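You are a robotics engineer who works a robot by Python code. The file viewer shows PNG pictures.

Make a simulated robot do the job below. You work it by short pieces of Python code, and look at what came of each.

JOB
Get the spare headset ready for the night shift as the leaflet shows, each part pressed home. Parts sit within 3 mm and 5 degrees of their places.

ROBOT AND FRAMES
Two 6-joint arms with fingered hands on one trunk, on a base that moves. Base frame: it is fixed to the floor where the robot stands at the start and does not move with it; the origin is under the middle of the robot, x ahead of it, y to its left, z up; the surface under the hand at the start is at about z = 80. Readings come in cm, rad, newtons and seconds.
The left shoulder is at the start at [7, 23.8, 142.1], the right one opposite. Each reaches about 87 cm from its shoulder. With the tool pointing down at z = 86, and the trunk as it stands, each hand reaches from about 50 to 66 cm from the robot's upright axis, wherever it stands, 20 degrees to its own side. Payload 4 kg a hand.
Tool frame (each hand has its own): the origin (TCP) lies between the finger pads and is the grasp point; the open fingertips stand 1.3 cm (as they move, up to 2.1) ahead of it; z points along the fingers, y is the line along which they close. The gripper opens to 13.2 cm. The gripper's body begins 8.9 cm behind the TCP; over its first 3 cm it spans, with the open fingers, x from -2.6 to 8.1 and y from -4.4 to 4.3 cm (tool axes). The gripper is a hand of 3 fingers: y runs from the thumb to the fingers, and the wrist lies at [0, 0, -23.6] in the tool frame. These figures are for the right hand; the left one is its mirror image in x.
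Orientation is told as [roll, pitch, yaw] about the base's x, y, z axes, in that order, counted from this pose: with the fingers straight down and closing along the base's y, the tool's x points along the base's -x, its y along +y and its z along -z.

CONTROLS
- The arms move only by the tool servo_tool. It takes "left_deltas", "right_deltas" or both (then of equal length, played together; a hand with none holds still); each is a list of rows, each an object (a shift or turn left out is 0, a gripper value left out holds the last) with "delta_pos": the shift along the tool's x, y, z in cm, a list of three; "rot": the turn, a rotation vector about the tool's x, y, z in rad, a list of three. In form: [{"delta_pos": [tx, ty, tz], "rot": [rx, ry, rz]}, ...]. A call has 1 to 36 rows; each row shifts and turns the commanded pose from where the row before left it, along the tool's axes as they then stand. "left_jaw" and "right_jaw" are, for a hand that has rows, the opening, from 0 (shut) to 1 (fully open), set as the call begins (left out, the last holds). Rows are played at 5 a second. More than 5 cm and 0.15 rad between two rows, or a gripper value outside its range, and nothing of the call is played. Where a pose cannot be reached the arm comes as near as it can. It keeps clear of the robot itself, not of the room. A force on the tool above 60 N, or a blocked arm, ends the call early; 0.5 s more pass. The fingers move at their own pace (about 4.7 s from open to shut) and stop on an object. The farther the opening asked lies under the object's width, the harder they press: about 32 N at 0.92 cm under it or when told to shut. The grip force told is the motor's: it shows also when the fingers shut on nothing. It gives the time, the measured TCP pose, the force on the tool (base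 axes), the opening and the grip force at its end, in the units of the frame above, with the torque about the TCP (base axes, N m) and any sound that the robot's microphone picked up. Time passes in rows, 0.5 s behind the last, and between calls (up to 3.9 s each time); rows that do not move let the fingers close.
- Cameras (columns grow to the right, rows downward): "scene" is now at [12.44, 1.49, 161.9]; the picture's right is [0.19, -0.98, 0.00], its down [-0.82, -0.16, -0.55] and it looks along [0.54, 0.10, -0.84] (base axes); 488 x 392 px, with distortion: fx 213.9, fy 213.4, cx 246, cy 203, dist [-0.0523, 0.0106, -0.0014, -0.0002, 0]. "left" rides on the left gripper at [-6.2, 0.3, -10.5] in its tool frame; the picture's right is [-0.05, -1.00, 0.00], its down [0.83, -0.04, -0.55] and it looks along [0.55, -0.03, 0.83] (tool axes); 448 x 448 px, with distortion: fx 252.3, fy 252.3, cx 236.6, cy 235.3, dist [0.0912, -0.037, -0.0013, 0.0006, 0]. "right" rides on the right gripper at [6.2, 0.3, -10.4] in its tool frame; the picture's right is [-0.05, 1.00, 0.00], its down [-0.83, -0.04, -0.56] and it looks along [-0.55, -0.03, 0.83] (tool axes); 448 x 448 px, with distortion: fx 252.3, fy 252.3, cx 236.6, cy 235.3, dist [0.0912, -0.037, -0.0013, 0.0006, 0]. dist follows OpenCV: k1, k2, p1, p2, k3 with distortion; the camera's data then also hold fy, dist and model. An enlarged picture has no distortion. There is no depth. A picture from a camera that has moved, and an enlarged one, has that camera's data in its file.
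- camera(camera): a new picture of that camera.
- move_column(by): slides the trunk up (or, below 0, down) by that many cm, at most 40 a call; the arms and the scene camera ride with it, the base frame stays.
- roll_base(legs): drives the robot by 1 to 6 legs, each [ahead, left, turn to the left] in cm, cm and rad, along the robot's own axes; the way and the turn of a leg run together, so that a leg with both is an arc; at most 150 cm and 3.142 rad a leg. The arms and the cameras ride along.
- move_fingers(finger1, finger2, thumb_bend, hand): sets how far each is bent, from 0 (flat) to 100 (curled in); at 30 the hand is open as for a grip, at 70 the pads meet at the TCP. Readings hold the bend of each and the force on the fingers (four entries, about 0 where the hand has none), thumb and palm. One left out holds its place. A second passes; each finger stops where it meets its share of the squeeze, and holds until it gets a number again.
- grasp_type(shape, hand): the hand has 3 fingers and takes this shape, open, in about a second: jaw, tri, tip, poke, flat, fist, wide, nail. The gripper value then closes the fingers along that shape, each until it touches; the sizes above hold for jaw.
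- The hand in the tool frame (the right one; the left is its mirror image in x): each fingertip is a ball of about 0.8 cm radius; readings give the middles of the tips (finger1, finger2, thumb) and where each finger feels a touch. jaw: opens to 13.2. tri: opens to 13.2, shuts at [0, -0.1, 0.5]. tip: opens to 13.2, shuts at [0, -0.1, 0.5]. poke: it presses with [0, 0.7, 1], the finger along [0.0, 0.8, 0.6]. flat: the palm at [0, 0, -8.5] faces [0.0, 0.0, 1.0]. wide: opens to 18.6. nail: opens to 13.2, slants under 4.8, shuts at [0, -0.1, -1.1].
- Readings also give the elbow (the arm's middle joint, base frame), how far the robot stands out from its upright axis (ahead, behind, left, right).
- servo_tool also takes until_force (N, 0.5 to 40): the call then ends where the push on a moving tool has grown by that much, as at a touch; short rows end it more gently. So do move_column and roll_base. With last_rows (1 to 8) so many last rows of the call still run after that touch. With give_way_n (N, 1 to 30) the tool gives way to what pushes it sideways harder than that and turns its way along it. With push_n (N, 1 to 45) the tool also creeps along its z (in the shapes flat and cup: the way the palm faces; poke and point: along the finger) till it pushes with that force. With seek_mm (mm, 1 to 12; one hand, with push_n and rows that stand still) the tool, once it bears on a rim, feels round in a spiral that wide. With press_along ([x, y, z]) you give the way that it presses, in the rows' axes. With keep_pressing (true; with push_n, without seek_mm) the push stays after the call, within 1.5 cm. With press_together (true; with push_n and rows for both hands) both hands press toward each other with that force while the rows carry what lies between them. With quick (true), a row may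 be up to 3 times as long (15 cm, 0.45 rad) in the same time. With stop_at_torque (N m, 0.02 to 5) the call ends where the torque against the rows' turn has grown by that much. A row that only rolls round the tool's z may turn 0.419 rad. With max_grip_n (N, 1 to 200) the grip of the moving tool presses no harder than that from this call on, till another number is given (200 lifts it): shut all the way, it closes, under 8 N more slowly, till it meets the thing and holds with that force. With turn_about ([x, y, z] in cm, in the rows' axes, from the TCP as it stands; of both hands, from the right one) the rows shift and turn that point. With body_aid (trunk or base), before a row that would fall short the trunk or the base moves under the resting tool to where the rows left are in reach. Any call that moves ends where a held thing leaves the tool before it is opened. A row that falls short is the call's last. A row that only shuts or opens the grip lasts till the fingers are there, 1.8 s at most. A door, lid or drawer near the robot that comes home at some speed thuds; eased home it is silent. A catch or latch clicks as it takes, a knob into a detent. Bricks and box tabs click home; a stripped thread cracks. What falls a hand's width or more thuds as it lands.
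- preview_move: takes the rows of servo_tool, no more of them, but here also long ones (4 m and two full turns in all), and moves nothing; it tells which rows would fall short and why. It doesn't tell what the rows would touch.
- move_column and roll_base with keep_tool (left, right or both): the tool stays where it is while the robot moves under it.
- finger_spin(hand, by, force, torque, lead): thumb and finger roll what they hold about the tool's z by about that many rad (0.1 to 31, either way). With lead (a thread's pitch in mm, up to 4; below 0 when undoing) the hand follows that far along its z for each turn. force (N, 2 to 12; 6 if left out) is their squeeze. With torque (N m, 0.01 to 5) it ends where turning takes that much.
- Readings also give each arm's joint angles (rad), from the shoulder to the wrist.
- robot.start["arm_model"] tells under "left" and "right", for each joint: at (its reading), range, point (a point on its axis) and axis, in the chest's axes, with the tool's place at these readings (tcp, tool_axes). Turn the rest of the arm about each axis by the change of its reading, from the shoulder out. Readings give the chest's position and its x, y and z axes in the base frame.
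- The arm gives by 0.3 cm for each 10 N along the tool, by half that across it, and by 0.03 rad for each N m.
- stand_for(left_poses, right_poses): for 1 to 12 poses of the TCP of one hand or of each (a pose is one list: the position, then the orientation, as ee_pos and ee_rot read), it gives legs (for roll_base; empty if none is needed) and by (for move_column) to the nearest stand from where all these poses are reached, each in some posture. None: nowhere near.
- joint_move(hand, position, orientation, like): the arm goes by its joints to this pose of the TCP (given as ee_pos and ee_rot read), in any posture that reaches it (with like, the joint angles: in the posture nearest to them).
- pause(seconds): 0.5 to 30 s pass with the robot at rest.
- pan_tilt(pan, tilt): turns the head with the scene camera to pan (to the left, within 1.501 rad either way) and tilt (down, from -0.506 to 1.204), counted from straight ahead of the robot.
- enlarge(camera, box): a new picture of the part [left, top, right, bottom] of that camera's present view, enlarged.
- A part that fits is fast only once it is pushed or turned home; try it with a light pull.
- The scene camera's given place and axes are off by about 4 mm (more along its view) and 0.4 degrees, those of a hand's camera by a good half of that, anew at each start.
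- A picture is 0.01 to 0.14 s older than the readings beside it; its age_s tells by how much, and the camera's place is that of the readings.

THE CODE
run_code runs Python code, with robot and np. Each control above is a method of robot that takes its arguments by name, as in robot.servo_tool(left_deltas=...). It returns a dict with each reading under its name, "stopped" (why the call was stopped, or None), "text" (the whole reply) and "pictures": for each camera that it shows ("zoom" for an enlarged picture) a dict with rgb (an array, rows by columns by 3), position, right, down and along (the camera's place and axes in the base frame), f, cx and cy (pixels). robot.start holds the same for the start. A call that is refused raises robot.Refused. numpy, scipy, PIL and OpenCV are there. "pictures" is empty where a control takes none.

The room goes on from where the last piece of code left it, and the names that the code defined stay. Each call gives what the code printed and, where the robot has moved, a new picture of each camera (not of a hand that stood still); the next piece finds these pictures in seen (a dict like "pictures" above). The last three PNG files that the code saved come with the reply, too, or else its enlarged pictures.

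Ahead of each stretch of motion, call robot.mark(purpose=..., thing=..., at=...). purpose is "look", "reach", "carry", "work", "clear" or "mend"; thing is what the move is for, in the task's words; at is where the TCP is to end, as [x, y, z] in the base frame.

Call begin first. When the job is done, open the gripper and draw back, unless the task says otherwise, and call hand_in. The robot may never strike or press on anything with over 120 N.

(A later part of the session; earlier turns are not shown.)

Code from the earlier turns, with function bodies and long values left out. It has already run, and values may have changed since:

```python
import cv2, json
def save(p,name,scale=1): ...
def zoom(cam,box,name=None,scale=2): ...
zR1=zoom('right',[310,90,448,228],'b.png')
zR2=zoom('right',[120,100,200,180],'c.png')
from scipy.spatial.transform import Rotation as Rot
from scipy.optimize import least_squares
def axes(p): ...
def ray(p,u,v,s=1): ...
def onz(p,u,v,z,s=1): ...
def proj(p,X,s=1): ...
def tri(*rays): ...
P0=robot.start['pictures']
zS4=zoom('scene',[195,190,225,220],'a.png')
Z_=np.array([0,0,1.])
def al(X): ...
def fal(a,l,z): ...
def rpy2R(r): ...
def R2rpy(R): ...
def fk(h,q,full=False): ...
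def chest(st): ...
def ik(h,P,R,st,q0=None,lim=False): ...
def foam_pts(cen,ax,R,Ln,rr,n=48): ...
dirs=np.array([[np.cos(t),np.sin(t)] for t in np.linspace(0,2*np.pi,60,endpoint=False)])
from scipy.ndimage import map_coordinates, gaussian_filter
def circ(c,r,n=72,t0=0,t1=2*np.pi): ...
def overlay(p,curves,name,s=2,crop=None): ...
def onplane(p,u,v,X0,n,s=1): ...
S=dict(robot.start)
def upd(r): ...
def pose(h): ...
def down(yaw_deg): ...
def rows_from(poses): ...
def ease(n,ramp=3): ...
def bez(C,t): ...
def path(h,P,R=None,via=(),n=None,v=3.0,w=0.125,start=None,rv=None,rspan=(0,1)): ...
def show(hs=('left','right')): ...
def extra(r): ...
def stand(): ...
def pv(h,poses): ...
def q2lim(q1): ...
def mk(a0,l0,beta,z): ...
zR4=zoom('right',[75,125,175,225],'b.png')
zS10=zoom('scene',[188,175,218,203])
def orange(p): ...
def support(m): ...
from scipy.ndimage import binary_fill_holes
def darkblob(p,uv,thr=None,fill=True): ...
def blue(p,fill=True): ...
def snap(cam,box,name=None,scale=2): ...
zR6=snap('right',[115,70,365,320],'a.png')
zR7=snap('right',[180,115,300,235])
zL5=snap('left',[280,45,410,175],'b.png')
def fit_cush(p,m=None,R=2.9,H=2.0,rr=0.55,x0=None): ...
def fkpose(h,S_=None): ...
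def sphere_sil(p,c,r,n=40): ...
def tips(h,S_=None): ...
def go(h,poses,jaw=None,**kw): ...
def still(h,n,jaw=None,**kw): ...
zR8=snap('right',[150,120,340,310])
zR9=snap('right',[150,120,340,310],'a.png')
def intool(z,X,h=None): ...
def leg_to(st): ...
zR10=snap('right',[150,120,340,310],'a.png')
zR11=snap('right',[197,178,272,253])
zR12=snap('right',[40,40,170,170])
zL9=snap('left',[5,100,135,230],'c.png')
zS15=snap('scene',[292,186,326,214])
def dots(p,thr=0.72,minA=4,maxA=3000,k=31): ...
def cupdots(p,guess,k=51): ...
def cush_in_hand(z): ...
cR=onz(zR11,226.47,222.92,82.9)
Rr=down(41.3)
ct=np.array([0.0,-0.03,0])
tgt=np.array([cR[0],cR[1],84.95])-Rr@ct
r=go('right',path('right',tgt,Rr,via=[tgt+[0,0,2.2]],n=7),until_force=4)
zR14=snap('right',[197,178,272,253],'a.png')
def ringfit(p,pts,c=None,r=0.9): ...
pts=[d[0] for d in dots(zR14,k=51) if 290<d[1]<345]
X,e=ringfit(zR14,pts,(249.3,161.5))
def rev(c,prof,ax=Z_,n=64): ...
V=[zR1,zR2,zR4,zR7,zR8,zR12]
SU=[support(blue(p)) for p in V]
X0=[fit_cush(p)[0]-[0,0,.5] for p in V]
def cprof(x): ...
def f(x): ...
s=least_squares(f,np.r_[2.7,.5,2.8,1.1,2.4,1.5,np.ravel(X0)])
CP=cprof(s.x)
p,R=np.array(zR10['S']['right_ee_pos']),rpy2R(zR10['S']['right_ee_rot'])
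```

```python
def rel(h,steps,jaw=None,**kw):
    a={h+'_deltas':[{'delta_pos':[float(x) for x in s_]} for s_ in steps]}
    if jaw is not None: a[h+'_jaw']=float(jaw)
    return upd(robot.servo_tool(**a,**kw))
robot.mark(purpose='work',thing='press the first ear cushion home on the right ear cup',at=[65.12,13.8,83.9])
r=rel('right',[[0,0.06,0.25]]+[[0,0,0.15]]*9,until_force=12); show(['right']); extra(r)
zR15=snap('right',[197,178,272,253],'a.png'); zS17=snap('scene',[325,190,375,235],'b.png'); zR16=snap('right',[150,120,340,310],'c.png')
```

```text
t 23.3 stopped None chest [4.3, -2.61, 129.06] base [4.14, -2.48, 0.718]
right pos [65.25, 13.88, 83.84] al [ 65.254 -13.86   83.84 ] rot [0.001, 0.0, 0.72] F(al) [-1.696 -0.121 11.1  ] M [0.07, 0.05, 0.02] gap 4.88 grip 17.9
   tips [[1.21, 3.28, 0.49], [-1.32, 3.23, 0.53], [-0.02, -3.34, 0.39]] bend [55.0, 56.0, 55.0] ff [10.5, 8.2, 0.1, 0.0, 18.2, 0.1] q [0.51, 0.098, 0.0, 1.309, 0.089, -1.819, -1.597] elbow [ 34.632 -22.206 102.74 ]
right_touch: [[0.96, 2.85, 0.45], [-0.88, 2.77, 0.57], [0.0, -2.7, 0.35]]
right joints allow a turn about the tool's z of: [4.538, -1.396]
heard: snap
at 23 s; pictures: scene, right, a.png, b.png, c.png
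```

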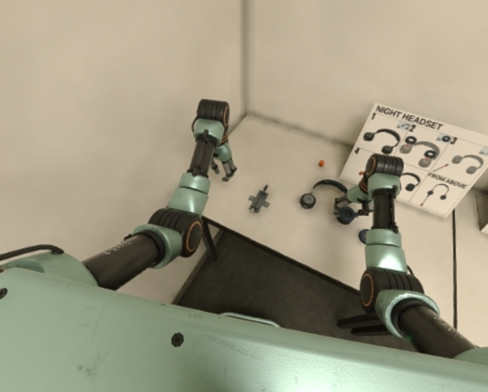

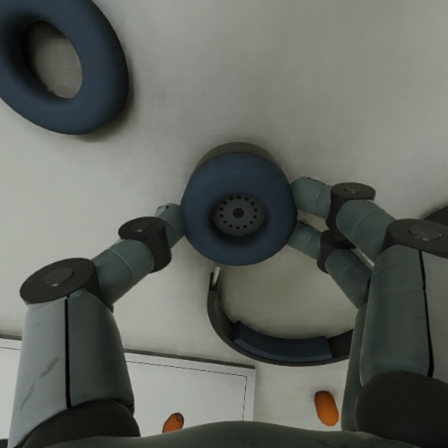

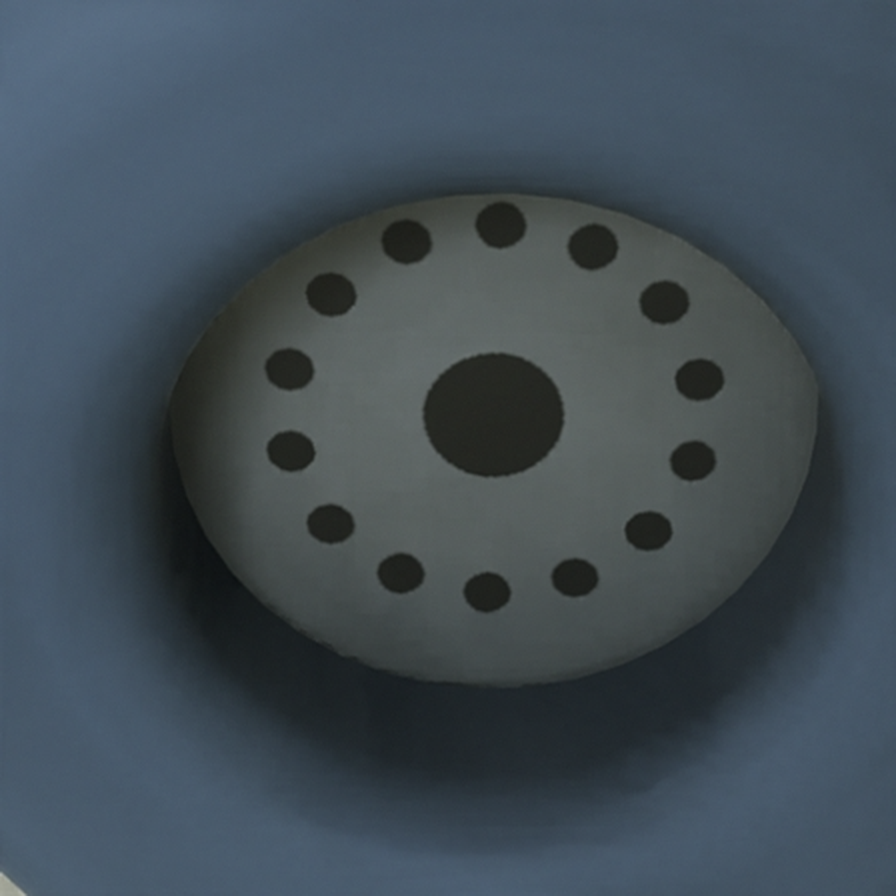

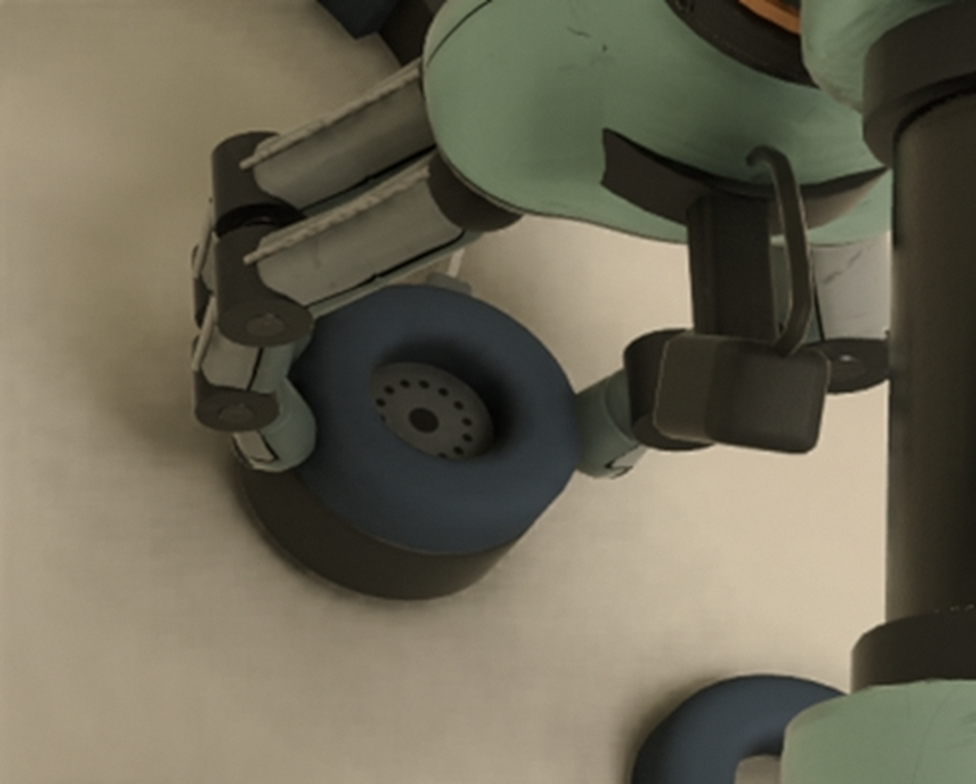

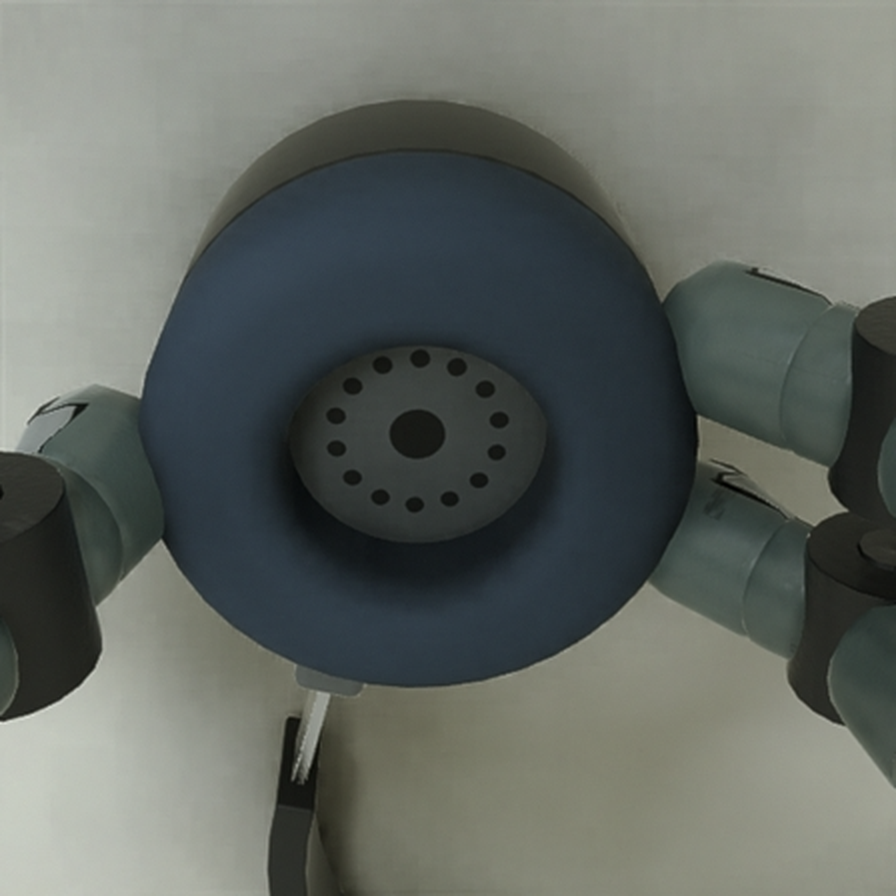

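```python
def cupfit(z,g=None):
    D=dots(z,k=81,maxA=6000); i0=int(np.argmax([d[1] for d in D])); c=D[i0][0]; A=D[i0][1]
    pts=[d[0] for d in D if 0.085*A<d[1]<0.15*A and np.linalg.norm(d[0]-c)<2.3*np.sqrt(A)]
    X,e=ringfit(z,pts,c); return X,e,len(pts)
X,e,n=cupfit(zR15); print(X,e,n,intool(zR15,X)); CUP_HOME=intool(zR15,X)
robot.mark(purpose='work',thing='light pull to check the first ear cushion',at=[65.2,13.85,84.05])
r=rel('right',[[0,0,-0.2],[0,0,-0.15],[0,0,-0.1],[0,0,-0.1],[0,0,0],[0,0,0]],until_force=14.5); show(['right']); extra(r)
z=snap('right',[197,178,272,253]); X,e,n=cupfit(z); print(X,e,n,intool(z,X))
zS18=snap('scene',[325,190,375,235],'b.png')
```

```text
[65.211 14.054 82.815] 0.001986385651348706 12 [-0.086  0.155  1.025]
t 24.6 stopped None chest [4.41, -2.28, 128.98] base [4.15, -2.48, 0.718]
right pos [65.22, 13.78, 83.91] al [ 65.186 -13.939  83.91 ] rot [0.001, 0.005, 0.721] F(al) [-0.65  -0.477 -0.2  ] M [0.07, 0.01, 0.04] gap 4.88 grip 17.5
   tips [[1.21, 3.28, 0.49], [-1.32, 3.23, 0.53], [-0.02, -3.34, 0.39]] bend [55.0, 56.0, 55.0] ff [9.6, 8.2, 0.1, 0.0, 17.3, 0.0] q [0.508, 0.098, 0.0, 1.319, 0.089, -1.829, -1.595] elbow [ 34.632 -22.206 102.74 ]
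left_mean force: [-0.44, 0.37, -0.43]
right_mean force: [-0.14, 0.08, -0.28]
right_touch: [[1.01, 2.87, 0.55], [-0.88, 2.7, 0.47], [-0.06, -2.72, 0.4]]
right joints allow a turn about the tool's z of: [4.538, -1.396]
[65.104 13.853 82.893] 0.000919610909761633 11 [0.034 0.13  1.017]
at 25 s; pictures: scene, b.png
```

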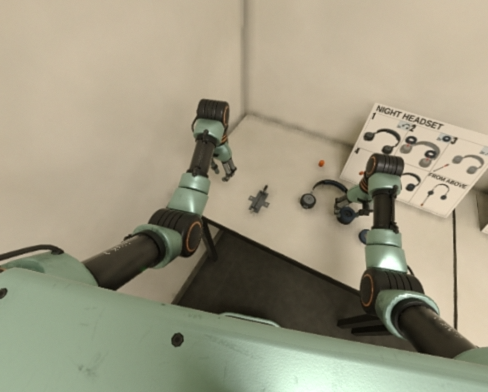

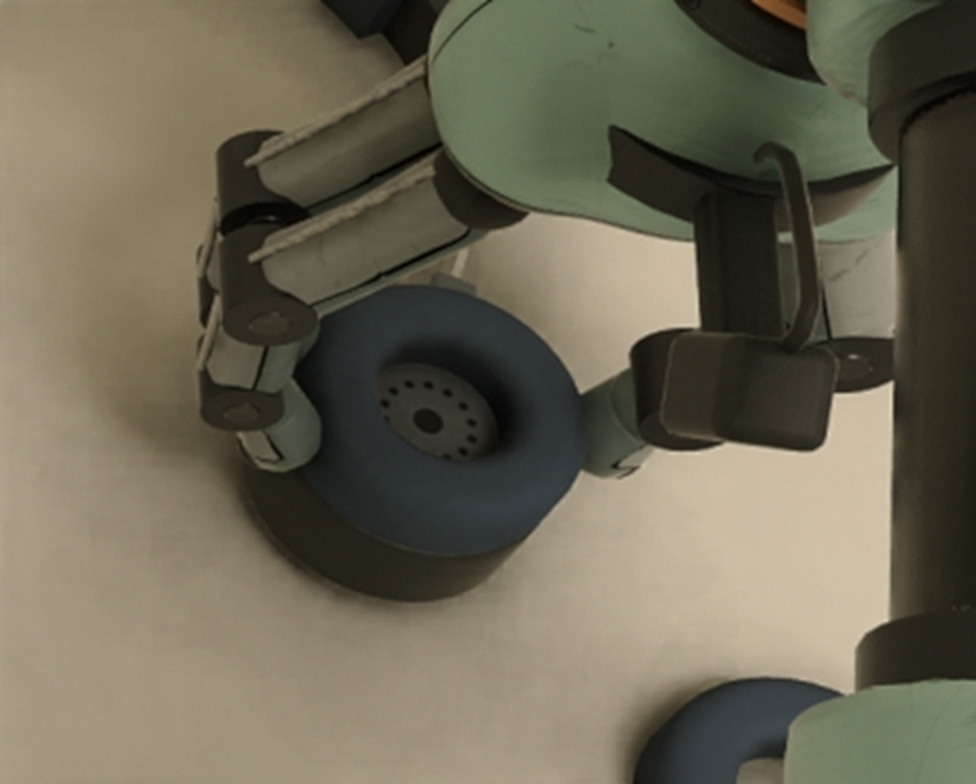

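```python
CT={}
for h in ('left','right'):
    Ts=[]
    for z in ([zL5,zL9] if h=='left' else [zR6,zR8,zR10,zR14])+[dict(P0[h],S=robot.start)]:
        p,R=np.array(z['S'][h+'_ee_pos']),rpy2R(z['S'][h+'_ee_rot']); Ts.append((R.T@(np.array(z['position'])-p),R.T@axes(z))); print(h,Ts[-1][0],Rot.from_matrix(Ts[-1][1]).as_rotvec())
    CT[h]=Ts[-1]
def intool(z,X):
    c=(np.array(X)-np.array(z['position']))@axes(z); t,R=CT[z['cam']]; return c@R.T+t
def toolpose(z):
    t,R=CT[z['cam']]; RT=axes(z)@R.T; return np.array(z['position'])-RT@t,RT
print(intool(zR15,cupfit(zR15)[0]))
r=rel('right',[[0,0,-0.13],[0,0,-0.12],[0,0,0],[0,0,0],[0,0,0]],until_force=3); show(['right']); extra(r)
z=snap('right',[197,178,272,253]); X,e,n=cupfit(z); print(X,e,n,intool(z,X))
zS18=snap('scene',[325,190,375,235],'b.png')
```

```text
left [ -6.245   0.332 -10.522] [-0.453  0.479 -1.573]
left [ -6.277   0.386 -10.585] [-0.45   0.476 -1.572]
left [ -6.418   0.335 -10.654] [-0.454  0.474 -1.571]
right [  6.241   0.249 -10.548] [-0.453 -0.476  1.572]
right [  6.228   0.136 -10.615] [-0.45  -0.478  1.57 ]
right [  6.281   0.284 -10.475] [-0.452 -0.476  1.572]
right [  6.433   0.347 -10.442] [-0.453 -0.478  1.571]
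right [  6.351   0.28  -10.368] [-0.453 -0.477  1.571]
[0.065 0.039 1.122]
t 25.8 stopped None chest [4.41, -2.29, 128.99] base [4.14, -2.48, 0.718]
right pos [65.17, 13.68, 84.05] al [ 65.1  -14.01  84.05] rot [-0.002, 0.003, 0.72] F(al) [-0.395  0.833 -1.5  ] M [0.01, -0.02, 0.0] gap 4.88 grip 18.2
   tips [[1.21, 3.28, 0.49], [-1.32, 3.23, 0.53], [-0.02, -3.34, 0.39]] bend [55.0, 56.0, 55.0] ff [9.6, 7.9, 0.0, 0.1, 17.2, 0.0] q [0.51, 0.098, 0.0, 1.325, 0.087, -1.834, -1.595] elbow [ 34.751 -22.357 102.63 ]
left_mean force: [0.23, 0.07, 0.18]
right_mean force: [-0.25, -0.1, -0.51]
right_touch: [[1.02, 2.78, 0.56], [-0.92, 2.67, 0.49], [-0.07, -2.73, 0.36]]
right joints allow a turn about the tool's z of: [4.538, -1.396]
[65.246 13.754 82.994] 0.0014910649773676667 12 [0.05  0.038 1.204]
at 26 s; pictures: scene, b.png
```

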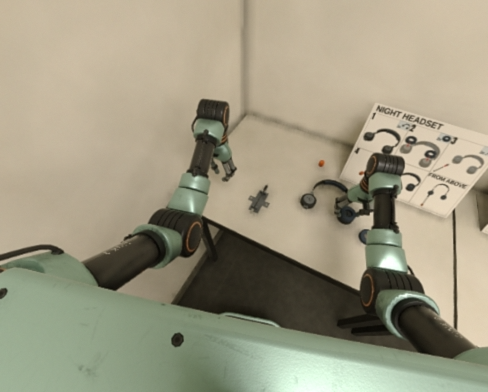

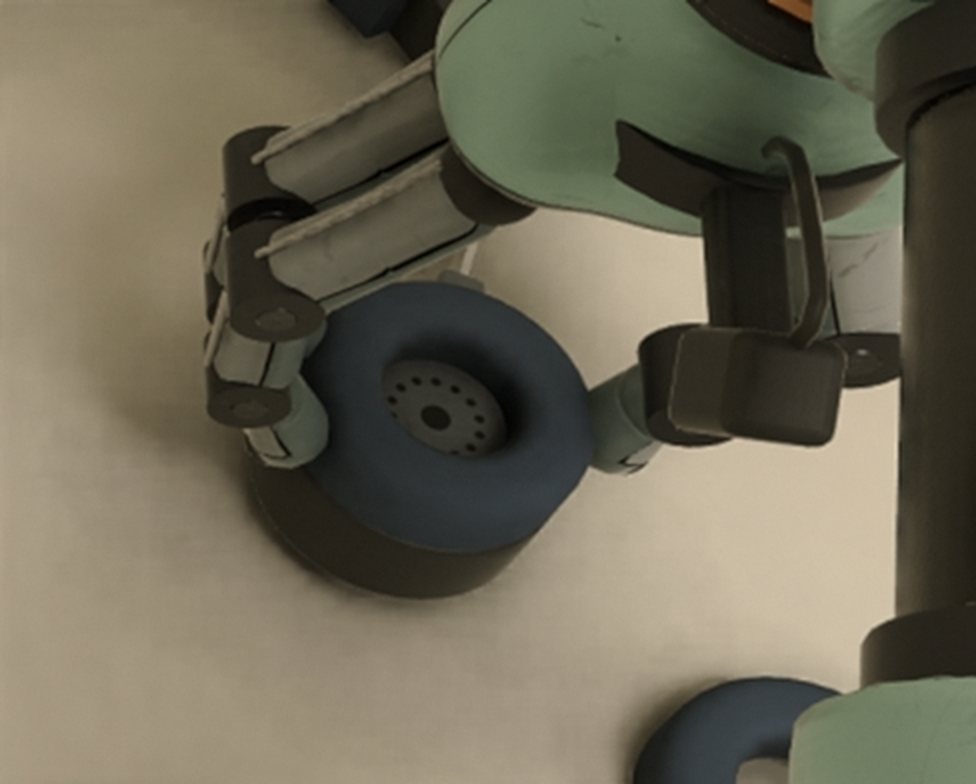

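```python
CT['right']=(np.array([6.24,0.28,-10.44]),Rot.from_rotvec([-0.452,-0.477,1.571]).as_matrix())
CT['left']=(np.array([-6.24,0.33,-10.53]),Rot.from_rotvec([-0.452,0.4765,-1.572]).as_matrix())
CUP_HOME=intool(zR15,cupfit(zR15)[0]); print(CUP_HOME)
r=rel('right',[[0,0,0.15],[0,0,0.1]])
robot.mark(purpose='clear',thing='first ear cushion',at=[65.2,13.8,86.5])
p,R=pose('right')
a=[(p,R)]*4+path('right',[65.29,3.74,84.0],Rr,via=[p+[0,0,4.5],[65.29,3.74,89]],n=10)
robot.mark(purpose='reach',thing='second ear cushion',at=[65.29,3.74,81.6])
r=go('right',a,jaw=0.56); show(['right']); extra(r)
zR17=snap('right',[165,125,315,275]); c,e=fit_cush(zR17); print(c,e,intool(zR17,c))
zS19=snap('scene',[295,172,365,228],'a.png')
```

```text
[-0.04   0.032  1.052]
t 31.2 stopped None chest [4.5, -2.38, 129.02] base [4.14, -2.48, 0.718]
right pos [65.13, 4.1, 83.94] al [ 61.167 -22.745  83.94 ] rot [0.0, 0.001, 0.72] F(al) [ 0.507 -0.335 -0.1  ] M [-0.01, 0.0, 0.02] gap 7.28 grip 0.0
   tips [[1.22, 4.35, 0.5], [-1.22, 4.45, 0.51], [0.02, -4.56, 0.32]] bend [48.0, 48.0, 48.0] ff [0.1, 0.0, 0.1, 0.0, 0.1, 0.0] q [0.309, 0.328, 0.0, 1.567, 0.326, -1.874, -1.573] elbow [ 31.206 -30.861 100.96 ]
right joints allow a turn about the tool's z of: [4.538, -1.396]
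[65.341  3.749 80.332] 0.38197309112165234 [ 0.119 -0.381  3.618]
at 31 s; pictures: scene, right, a.png
```

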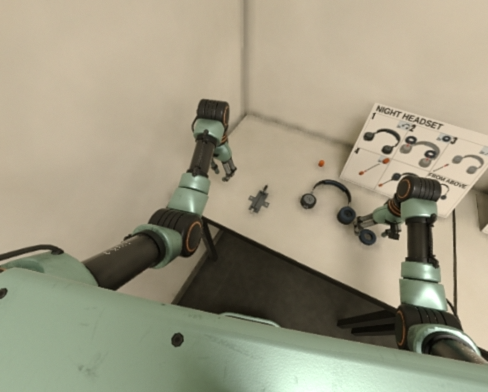

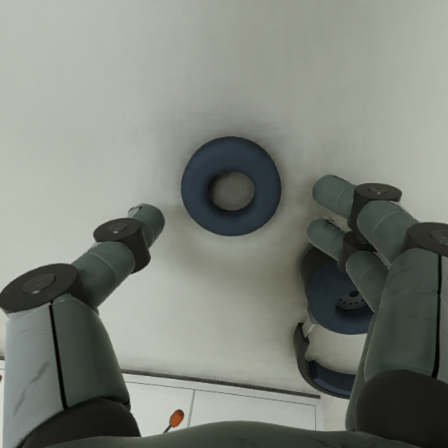

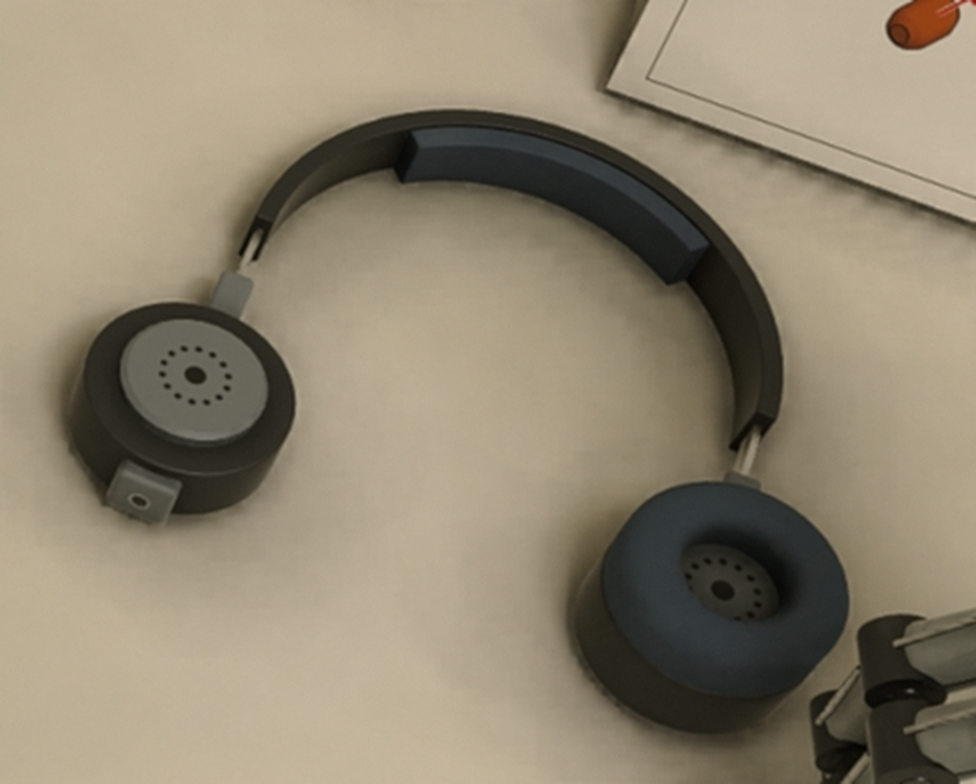

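```python
dcup=onz(zS19,195,375,83.3,2)-onz(zS19,722,590,83.3,2); print(dcup,np.linalg.norm(dcup),np.degrees(np.arctan2(dcup[1],dcup[0]))-90)
cL=np.array([65.15,13.8,82.9])+dcup; print(cL)
p,R=pose('right'); tgt=p+R@np.array([0.12,-0.40,2.38])
r=go('right',path('right',tgt,Rr,via=[tgt+[0,0,1.2]],n=5),until_force=4); show(['right']); extra(r)
if r['stopped'] is None:
    r=still('right',4,jaw=0.33,max_grip_n=22); show(['right']); extra(r)
    if S['right_grip_force']>10 and 4.5<S['right_finger_gap']<5.6:
        robot.mark(purpose='carry',thing='second ear cushion to the left ear cup',at=[float(cL[0]),float(cL[1]),83.9])
        p,R=pose('right'); tg=np.array([cL[0],cL[1],86.3])+Rr@np.array([1.0,0,0])
        pr=path('right',tg,Rr,via=[p+[0,0,9],p+[-4,4,7],tg+[0,0,2]],n=14); t=pv('right',pr); print(t,[np.round(x[0],1).tolist() for x in pr])
        if t is None:
            r=go('right',pr); show(['right']); extra(r)
            zR18=snap('right',[197,178,272,253],'a.png'); X,e,n=cupfit(zR18); print(X,e,n,intool(zR18,X))
```

```text
[-5.77  13.135  0.   ] 14.346504906495806 23.713793884257555
[59.38  26.935 82.9  ]
t 32.7 stopped None chest [4.5, -2.38, 129.02] base [4.15, -2.48, 0.718]
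right pos [65.49, 3.6, 81.68] al [ 61.292 -23.348  81.68 ] rot [0.0, -0.003, 0.721] F(al) [-0.599  0.376  0.1  ] M [0.0, 0.0, 0.01] gap 7.28 grip 0.1
   tips [[1.22, 4.35, 0.5], [-1.22, 4.45, 0.51], [0.02, -4.56, 0.32]] bend [48.0, 48.0, 48.0] ff [0.0, 0.1, 0.0, 0.1, 0.0, 0.0] q [0.286, 0.33, 0.0, 1.518, 0.326, -1.801, -1.588] elbow [ 30.422 -31.343 100.86 ]
right joints allow a turn about the tool's z of: [4.538, -1.396]
t 34.4 stopped None chest [4.5, -2.38, 129.02] base [4.14, -2.48, 0.718]
right pos [65.5, 3.59, 81.7] al [ 61.297 -23.362  81.7  ] rot [0.0, -0.005, 0.721] F(al) [-0.01   0.223 -0.2  ] M [-0.02, 0.0, -0.02] gap 4.9 grip 19.3
   tips [[1.21, 3.18, 0.45], [-1.2, 3.21, 0.48], [0.07, -3.31, 0.44]] bend [55.0, 55.0, 55.0] ff [9.4, 9.5, 0.1, 0.0, 18.7, 0.1] q [0.286, 0.332, 0.0, 1.52, 0.328, -1.801, -1.588] elbow [ 30.422 -31.343 100.86 ]
left_mean force: [-0.11, 0.2, -0.02]
right_mean force: [-0.08, 0.14, 0.14]
right_touch: [[0.98, 2.68, 0.52], [-0.95, 2.69, 0.52], [-0.08, -2.74, 0.45]]
right joints allow a turn about the tool's z of: [4.538, -1.396]
None [[65.5, 3.6, 81.7], [65.5, 3.6, 82.3], [65.4, 3.7, 83.7], [65.0, 4.3, 85.9], [64.1, 6.0, 87.5], [63.2, 8.2, 88.2], [62.3, 10.6, 88.5], [61.6, 13.0, 88.5], [60.9, 15.5, 88.4], [60.3, 17.9, 88.2], [59.7, 20.4, 87.9], [59.2, 22.9, 87.6], [58.9, 24.9, 87.1], [58.7, 26.1, 86.6], [58.6, 26.3, 86.3]]
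t 38.2 stopped None chest [4.53, -2.32, 129.03] base [4.14, -2.48, 0.718]
right pos [58.25, 26.41, 86.24] al [63.956  0.434 86.24 ] rot [-0.002, -0.001, 0.721] F(al) [-0.131  0.934 -0.7  ] M [0.0, 0.03, -0.01] gap 4.89 grip 18.7
   tips [[1.21, 3.18, 0.45], [-1.2, 3.21, 0.48], [0.07, -3.31, 0.44]] bend [55.0, 55.0, 55.0] ff [9.3, 9.4, 0.0, 0.0, 18.4, 0.1] q [0.646, -0.206, 0.0, 1.148, -0.168, -1.796, -1.484] elbow [ 34.641 -12.008 105.68 ]
right_touch: [[0.99, 2.71, 0.48], [-1.05, 2.66, 0.51], [-0.09, -2.66, 0.38]]
right joints allow a turn about the tool's z of: [4.363, -1.396]
[59.425 26.774 82.844] 0.0014919145480594793 14 [-1.046 -0.334  3.472]
at 38 s; pictures: scene, right, a.png
```

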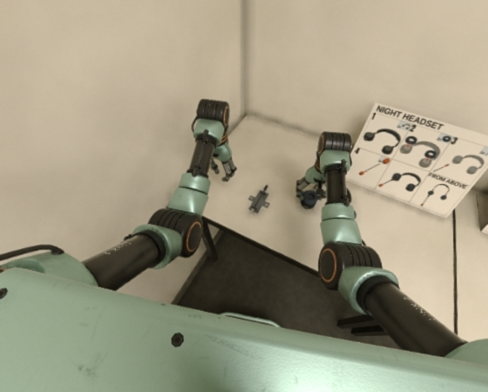

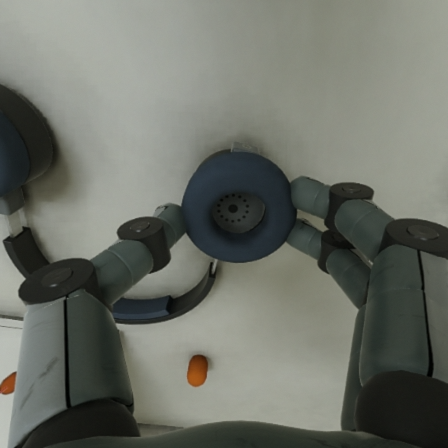

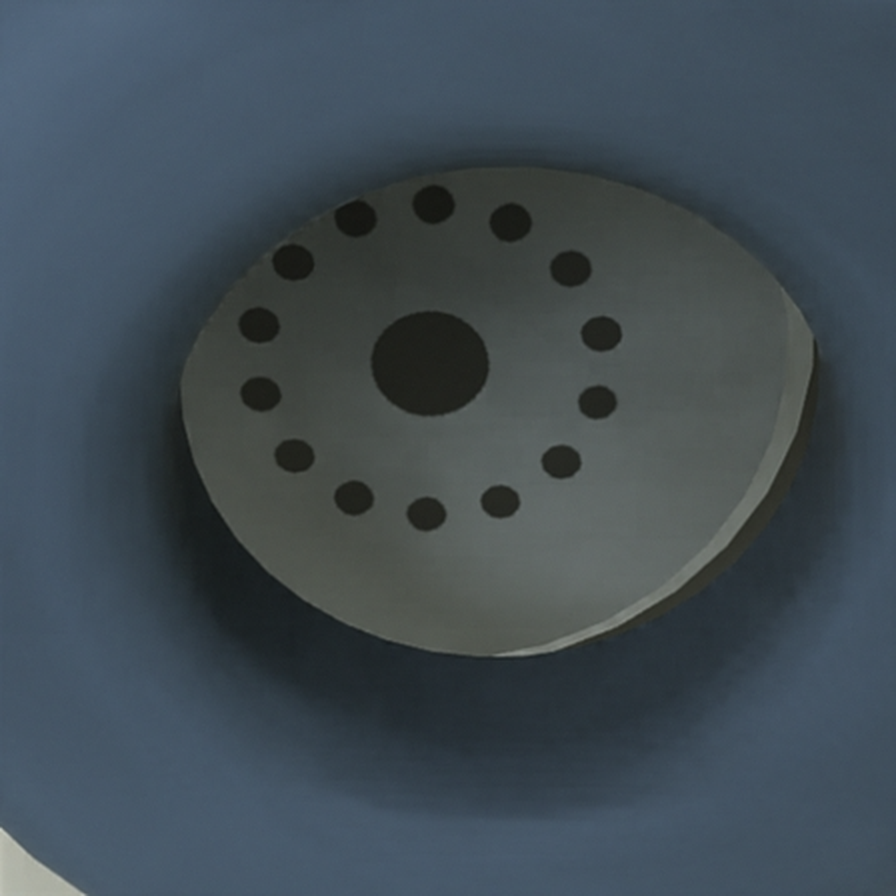

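```python
zF5=snap('right',[160,333,235,408]); zR19=snap('right',[200,115,275,190])
p,R=pose('right'); tgt=p+R@np.array([-1.05,-0.41,1.3])
r=go('right',path('right',tgt,R,via=[tgt+[0,0,1]],n=4),until_force=4); show(['right']); extra(r)
zR20=snap('right',[197,178,272,253],'a.png'); X,e,n=cupfit(zR20); print(X,e,n,intool(zR20,X))
zR21=snap('right',[200,110,275,185],'b.png')
```

```text
t 39.5 stopped None chest [4.54, -2.32, 129.03] base [4.14, -2.48, 0.718]
right pos [59.48, 26.56, 84.85] al [65.141  0.071 84.85 ] rot [-0.002, -0.001, 0.719] F(al) [0.041 0.091 0.6  ] M [-0.02, -0.03, 0.0] gap 4.89 grip 19.2
   tips [[1.21, 3.18, 0.45], [-1.2, 3.21, 0.48], [0.07, -3.31, 0.44]] bend [55.0, 55.0, 55.0] ff [9.5, 9.3, 0.0, 0.1, 18.5, 0.0] q [0.675, -0.185, 0.0, 1.059, -0.147, -1.737, -1.478] elbow [ 35.736 -12.572 106.51 ]
right_touch: [[0.98, 2.66, 0.46], [-1.02, 2.71, 0.5], [-0.07, -2.73, 0.41]]
right joints allow a turn about the tool's z of: [4.363, -1.396]
[59.36  26.854 82.736] 0.0010559707671126176 8 [-0.13   0.233  2.223]
at 40 s; pictures: scene, right, a.png, b.png
```

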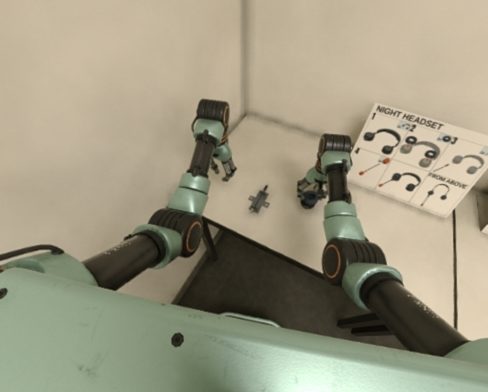

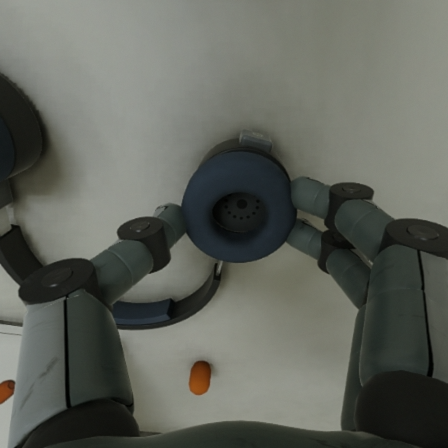

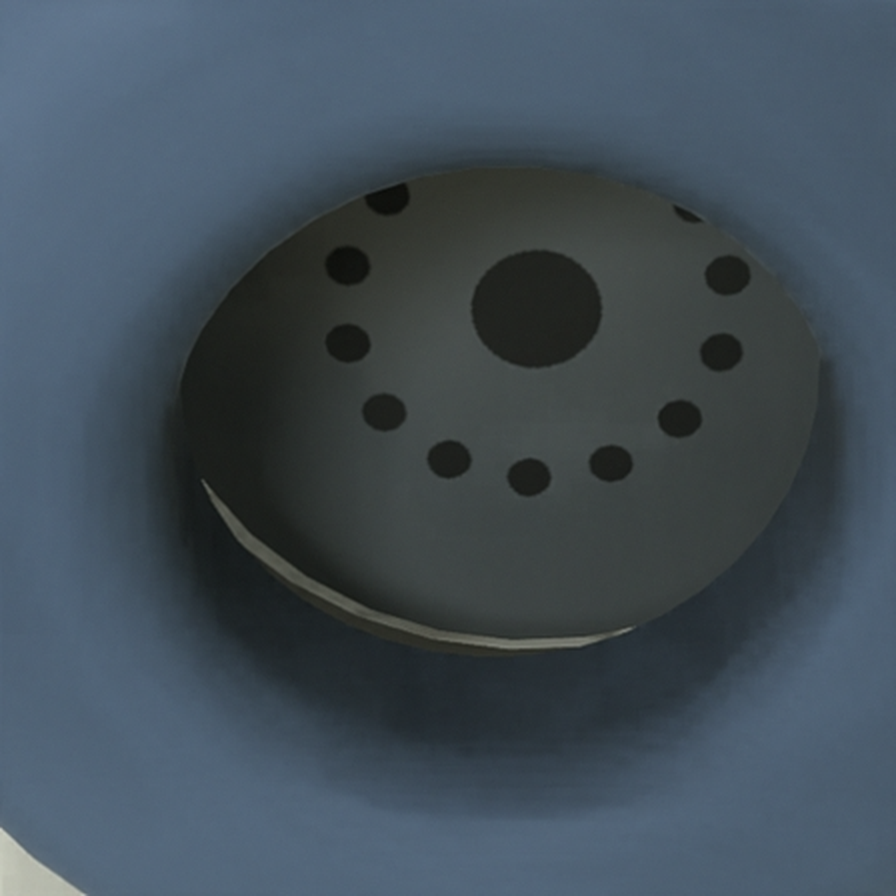

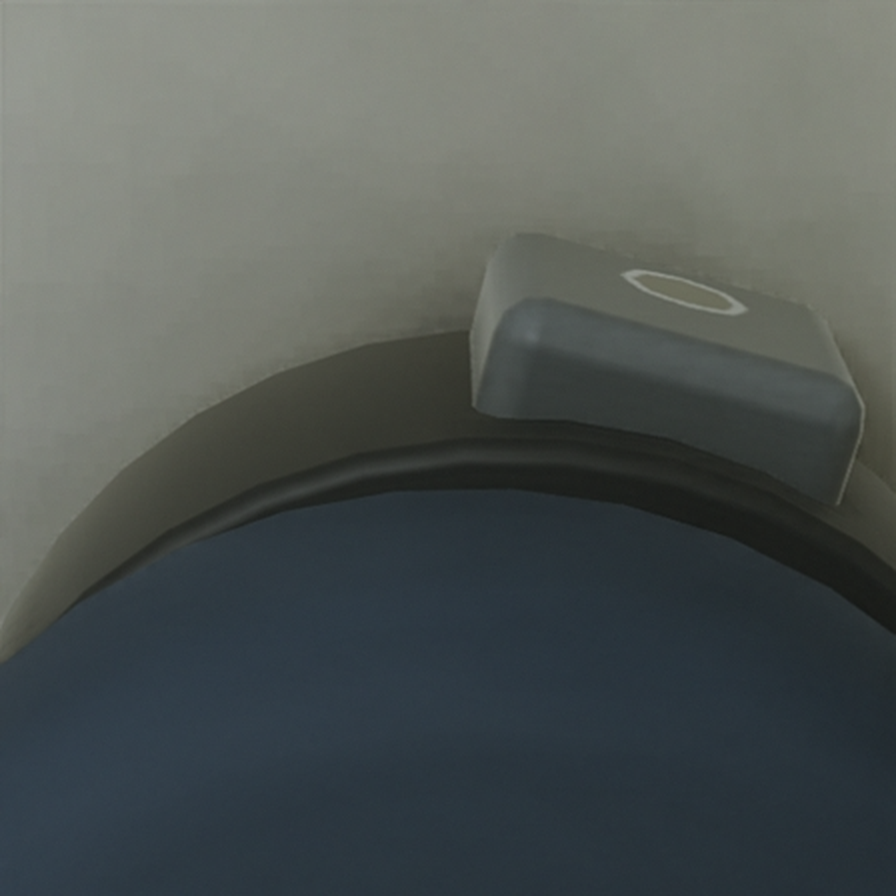

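```python
print(intool(zR14,cupfit(zR14)[0]))
robot.mark(purpose='work',thing='press the second ear cushion home on the left ear cup',at=[59.4,26.8,83.9])
r=rel('right',[[-0.04,0.16,0.15]]+[[0,0,0.155]]*9,until_force=12); show(['right']); extra(r)
zR22=snap('right',[197,178,272,253],'a.png'); X,e,n=cupfit(zR22); print(X,e,n,intool(zR22,X))
zR23=snap('right',[200,110,275,185],'b.png'); zS20=snap('scene',[285,175,335,218],'c.png')
```

```text
[-0.196  0.054  2.213]
t 42.3 stopped stopped in row 10 (right hand): the force on the tool changed by as much as was asked; the commanded pose now lies on the row's line, as far along as the tool got chest [4.49, -2.34, 129.02] base [4.15, -2.48, 0.718]
right pos [59.48, 26.98, 84.05] al [65.311  0.455 84.05 ] rot [0.0, -0.003, 0.719] F(al) [0.792 0.304 3.3  ] M [0.04, 0.02, -0.05] gap 4.92 grip 19.5
   tips [[1.21, 3.18, 0.45], [-1.2, 3.21, 0.48], [0.01, -3.41, 0.4]] bend [56.0, 56.0, 55.0] ff [9.8, 10.3, 0.1, 0.0, 20.1, 0.0] q [0.686, -0.183, 0.0, 1.016, -0.141, -1.7, -1.471] elbow [ 35.999 -12.448 106.87 ]
right_touch: [[0.99, 2.74, 0.5], [-0.94, 2.62, 0.42], [-0.06, -2.82, 0.36]]
right joints allow a turn about the tool's z of: [4.363, -1.396]
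heard: snap
stopped in row 10 (right hand): the force on the tool changed by as much as was asked; the commanded pose now lies on the row's line, as far along as the tool got
[59.534 27.067 82.829] 0.001718658788548138 11 [-0.026  0.02   1.243]
at 42 s; pictures: scene, right, a.png, b.png, c.png
```

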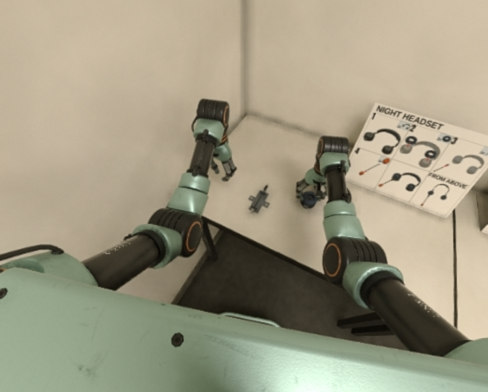

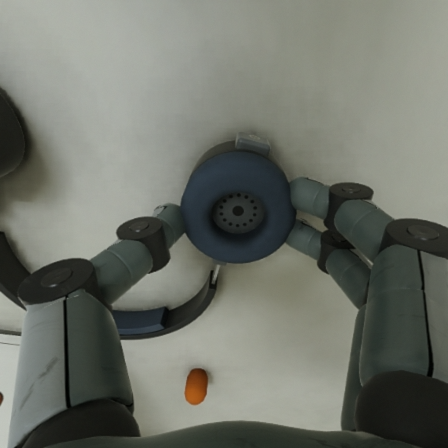

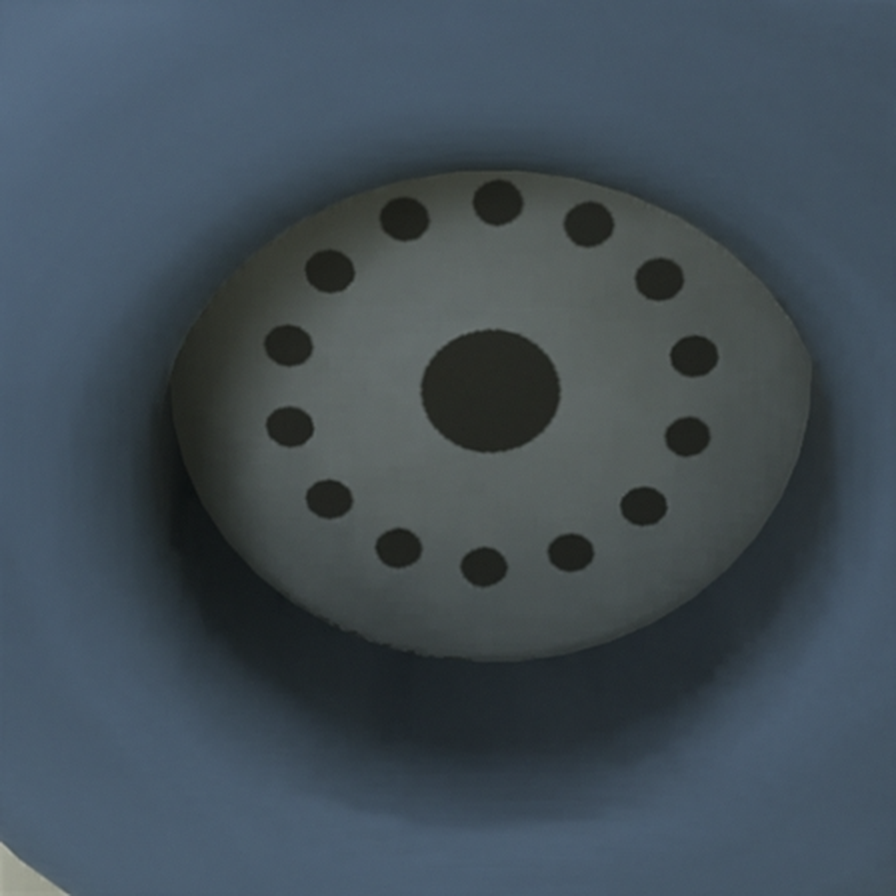

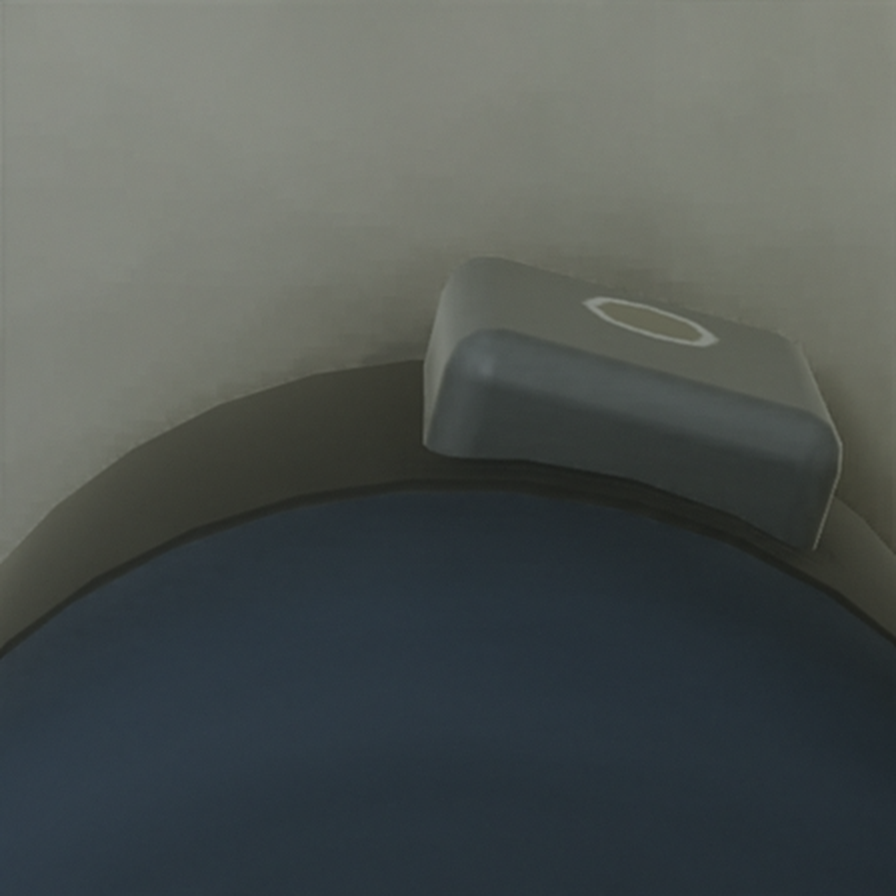

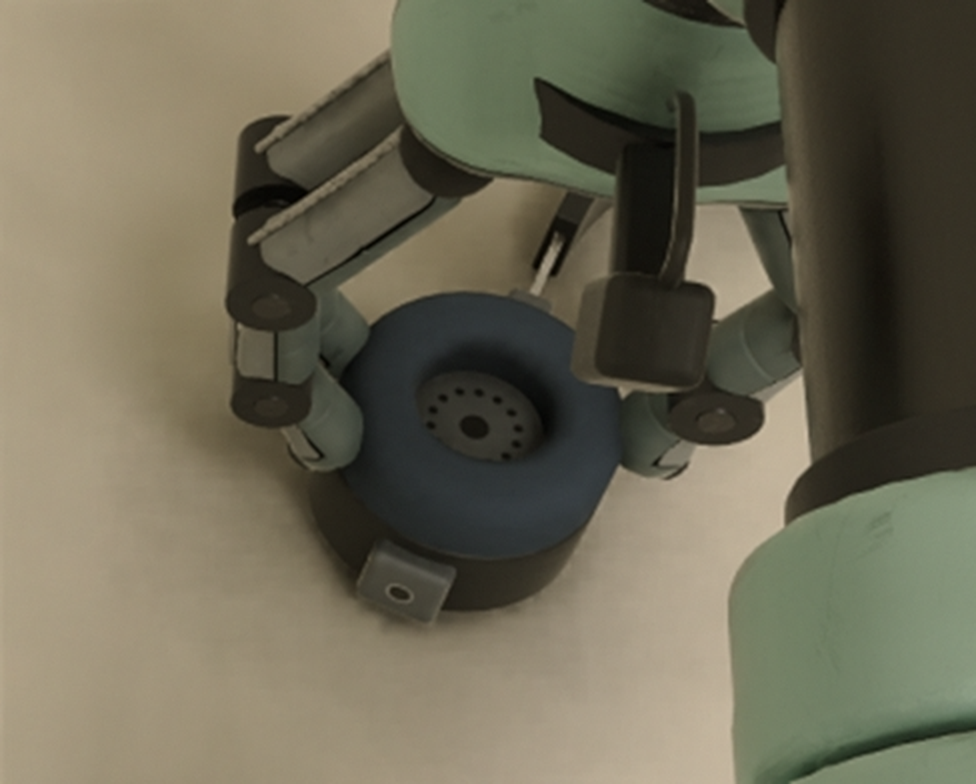

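```python
zF6=snap('right',[160,350,235,425],'a.png')
robot.mark(purpose='work',thing='light pull to check the second ear cushion',at=[59.5,26.95,84.35])
r=rel('right',[[0,0,-0.15],[0,0,-0.13],[0,0,-0.12],[0,0,0],[0,0,0]],until_force=6); show(['right']); extra(r)
z=snap('right',[197,178,272,253],'b.png'); X,e,n=cupfit(z); print(X,e,n,intool(z,X))
r=rel('right',[[0,0,0.17],[0,0,0.13]]); show(['right'])
# jack relative to the cup's centre dot, from several views
def relray(p,uv,c): o,d=ray(p,*uv,2); return o-c,d
cc=lambda p,g: ringfit(p,cupdots(p,g)[1],cupdots(p,g)[0])[0]
rs=[relray(zR21,(685,292),cupfit(zR20)[0]),relray(zR23,(651,321),cupfit(zR22)[0]),relray(zL5,(208,160),cc(zL5,[59.3,26.6,83])),relray(zS4,(448,591),onz(zS4,404,371,83.4,2)),relray(zS19,(139,500),onz(zS19,195,375,83.4,2)),relray(zS20,(399,593),onz(zS20,473,427,83.4,2))]
J,e=tri(*rs); print(al(J),e)
```

```text
t 43.4 stopped None chest [4.56, -2.31, 129.03] base [4.14, -2.48, 0.718]
right pos [59.44, 26.93, 84.14] al [65.255  0.425 84.14 ] rot [0.002, -0.001, 0.721] F(al) [-0.335 -0.507 -1.1  ] M [0.08, 0.07, -0.01] gap 4.91 grip 19.2
   tips [[1.21, 3.18, 0.45], [-1.2, 3.21, 0.48], [0.01, -3.41, 0.4]] bend [56.0, 56.0, 55.0] ff [9.6, 9.8, 0.1, 0.1, 19.2, 0.0] q [0.679, -0.187, 0.0, 1.03, -0.145, -1.71, -1.473] elbow [ 35.627 -12.644 106.69 ]
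left_mean force: [-0.24, 0.17, 0.36]
right_mean force: [-0.13, 0.39, -1.56]
right_touch: [[1.05, 2.66, 0.48], [-0.97, 2.68, 0.51], [-0.05, -2.8, 0.44]]
right joints allow a turn about the tool's z of: [4.363, -1.396]
[59.291 27.059 83.001] 0.001972791666671342 11 [-0.037  0.022  1.294]
t 43.9 stopped None chest [4.55, -2.31, 129.03] base [4.14, -2.48, 0.718]
right pos [59.31, 26.78, 84.12] al [65.075  0.341 84.12 ] rot [0.0, -0.001, 0.721] F(al) [ 0.284 -0.345 -0.1  ] M [0.07, 0.02, 0.02] gap 4.91 grip 19.2
   tips [[1.21, 3.18, 0.45], [-1.2, 3.21, 0.48], [0.01, -3.41, 0.4]] bend [56.0, 56.0, 55.0] ff [9.6, 9.9, 0.1, 0.0, 19.2, 0.0] q [0.677, -0.187, 0.0, 1.03, -0.145, -1.709, -1.473] elbow [ 35.54  -12.496 106.42 ]
[-3.335 -0.004 -1.76 ] [0.007, 0.021, 0.027, 0.028, 0.019, 0.01]
at 44 s; pictures: scene, a.png, b.png
```

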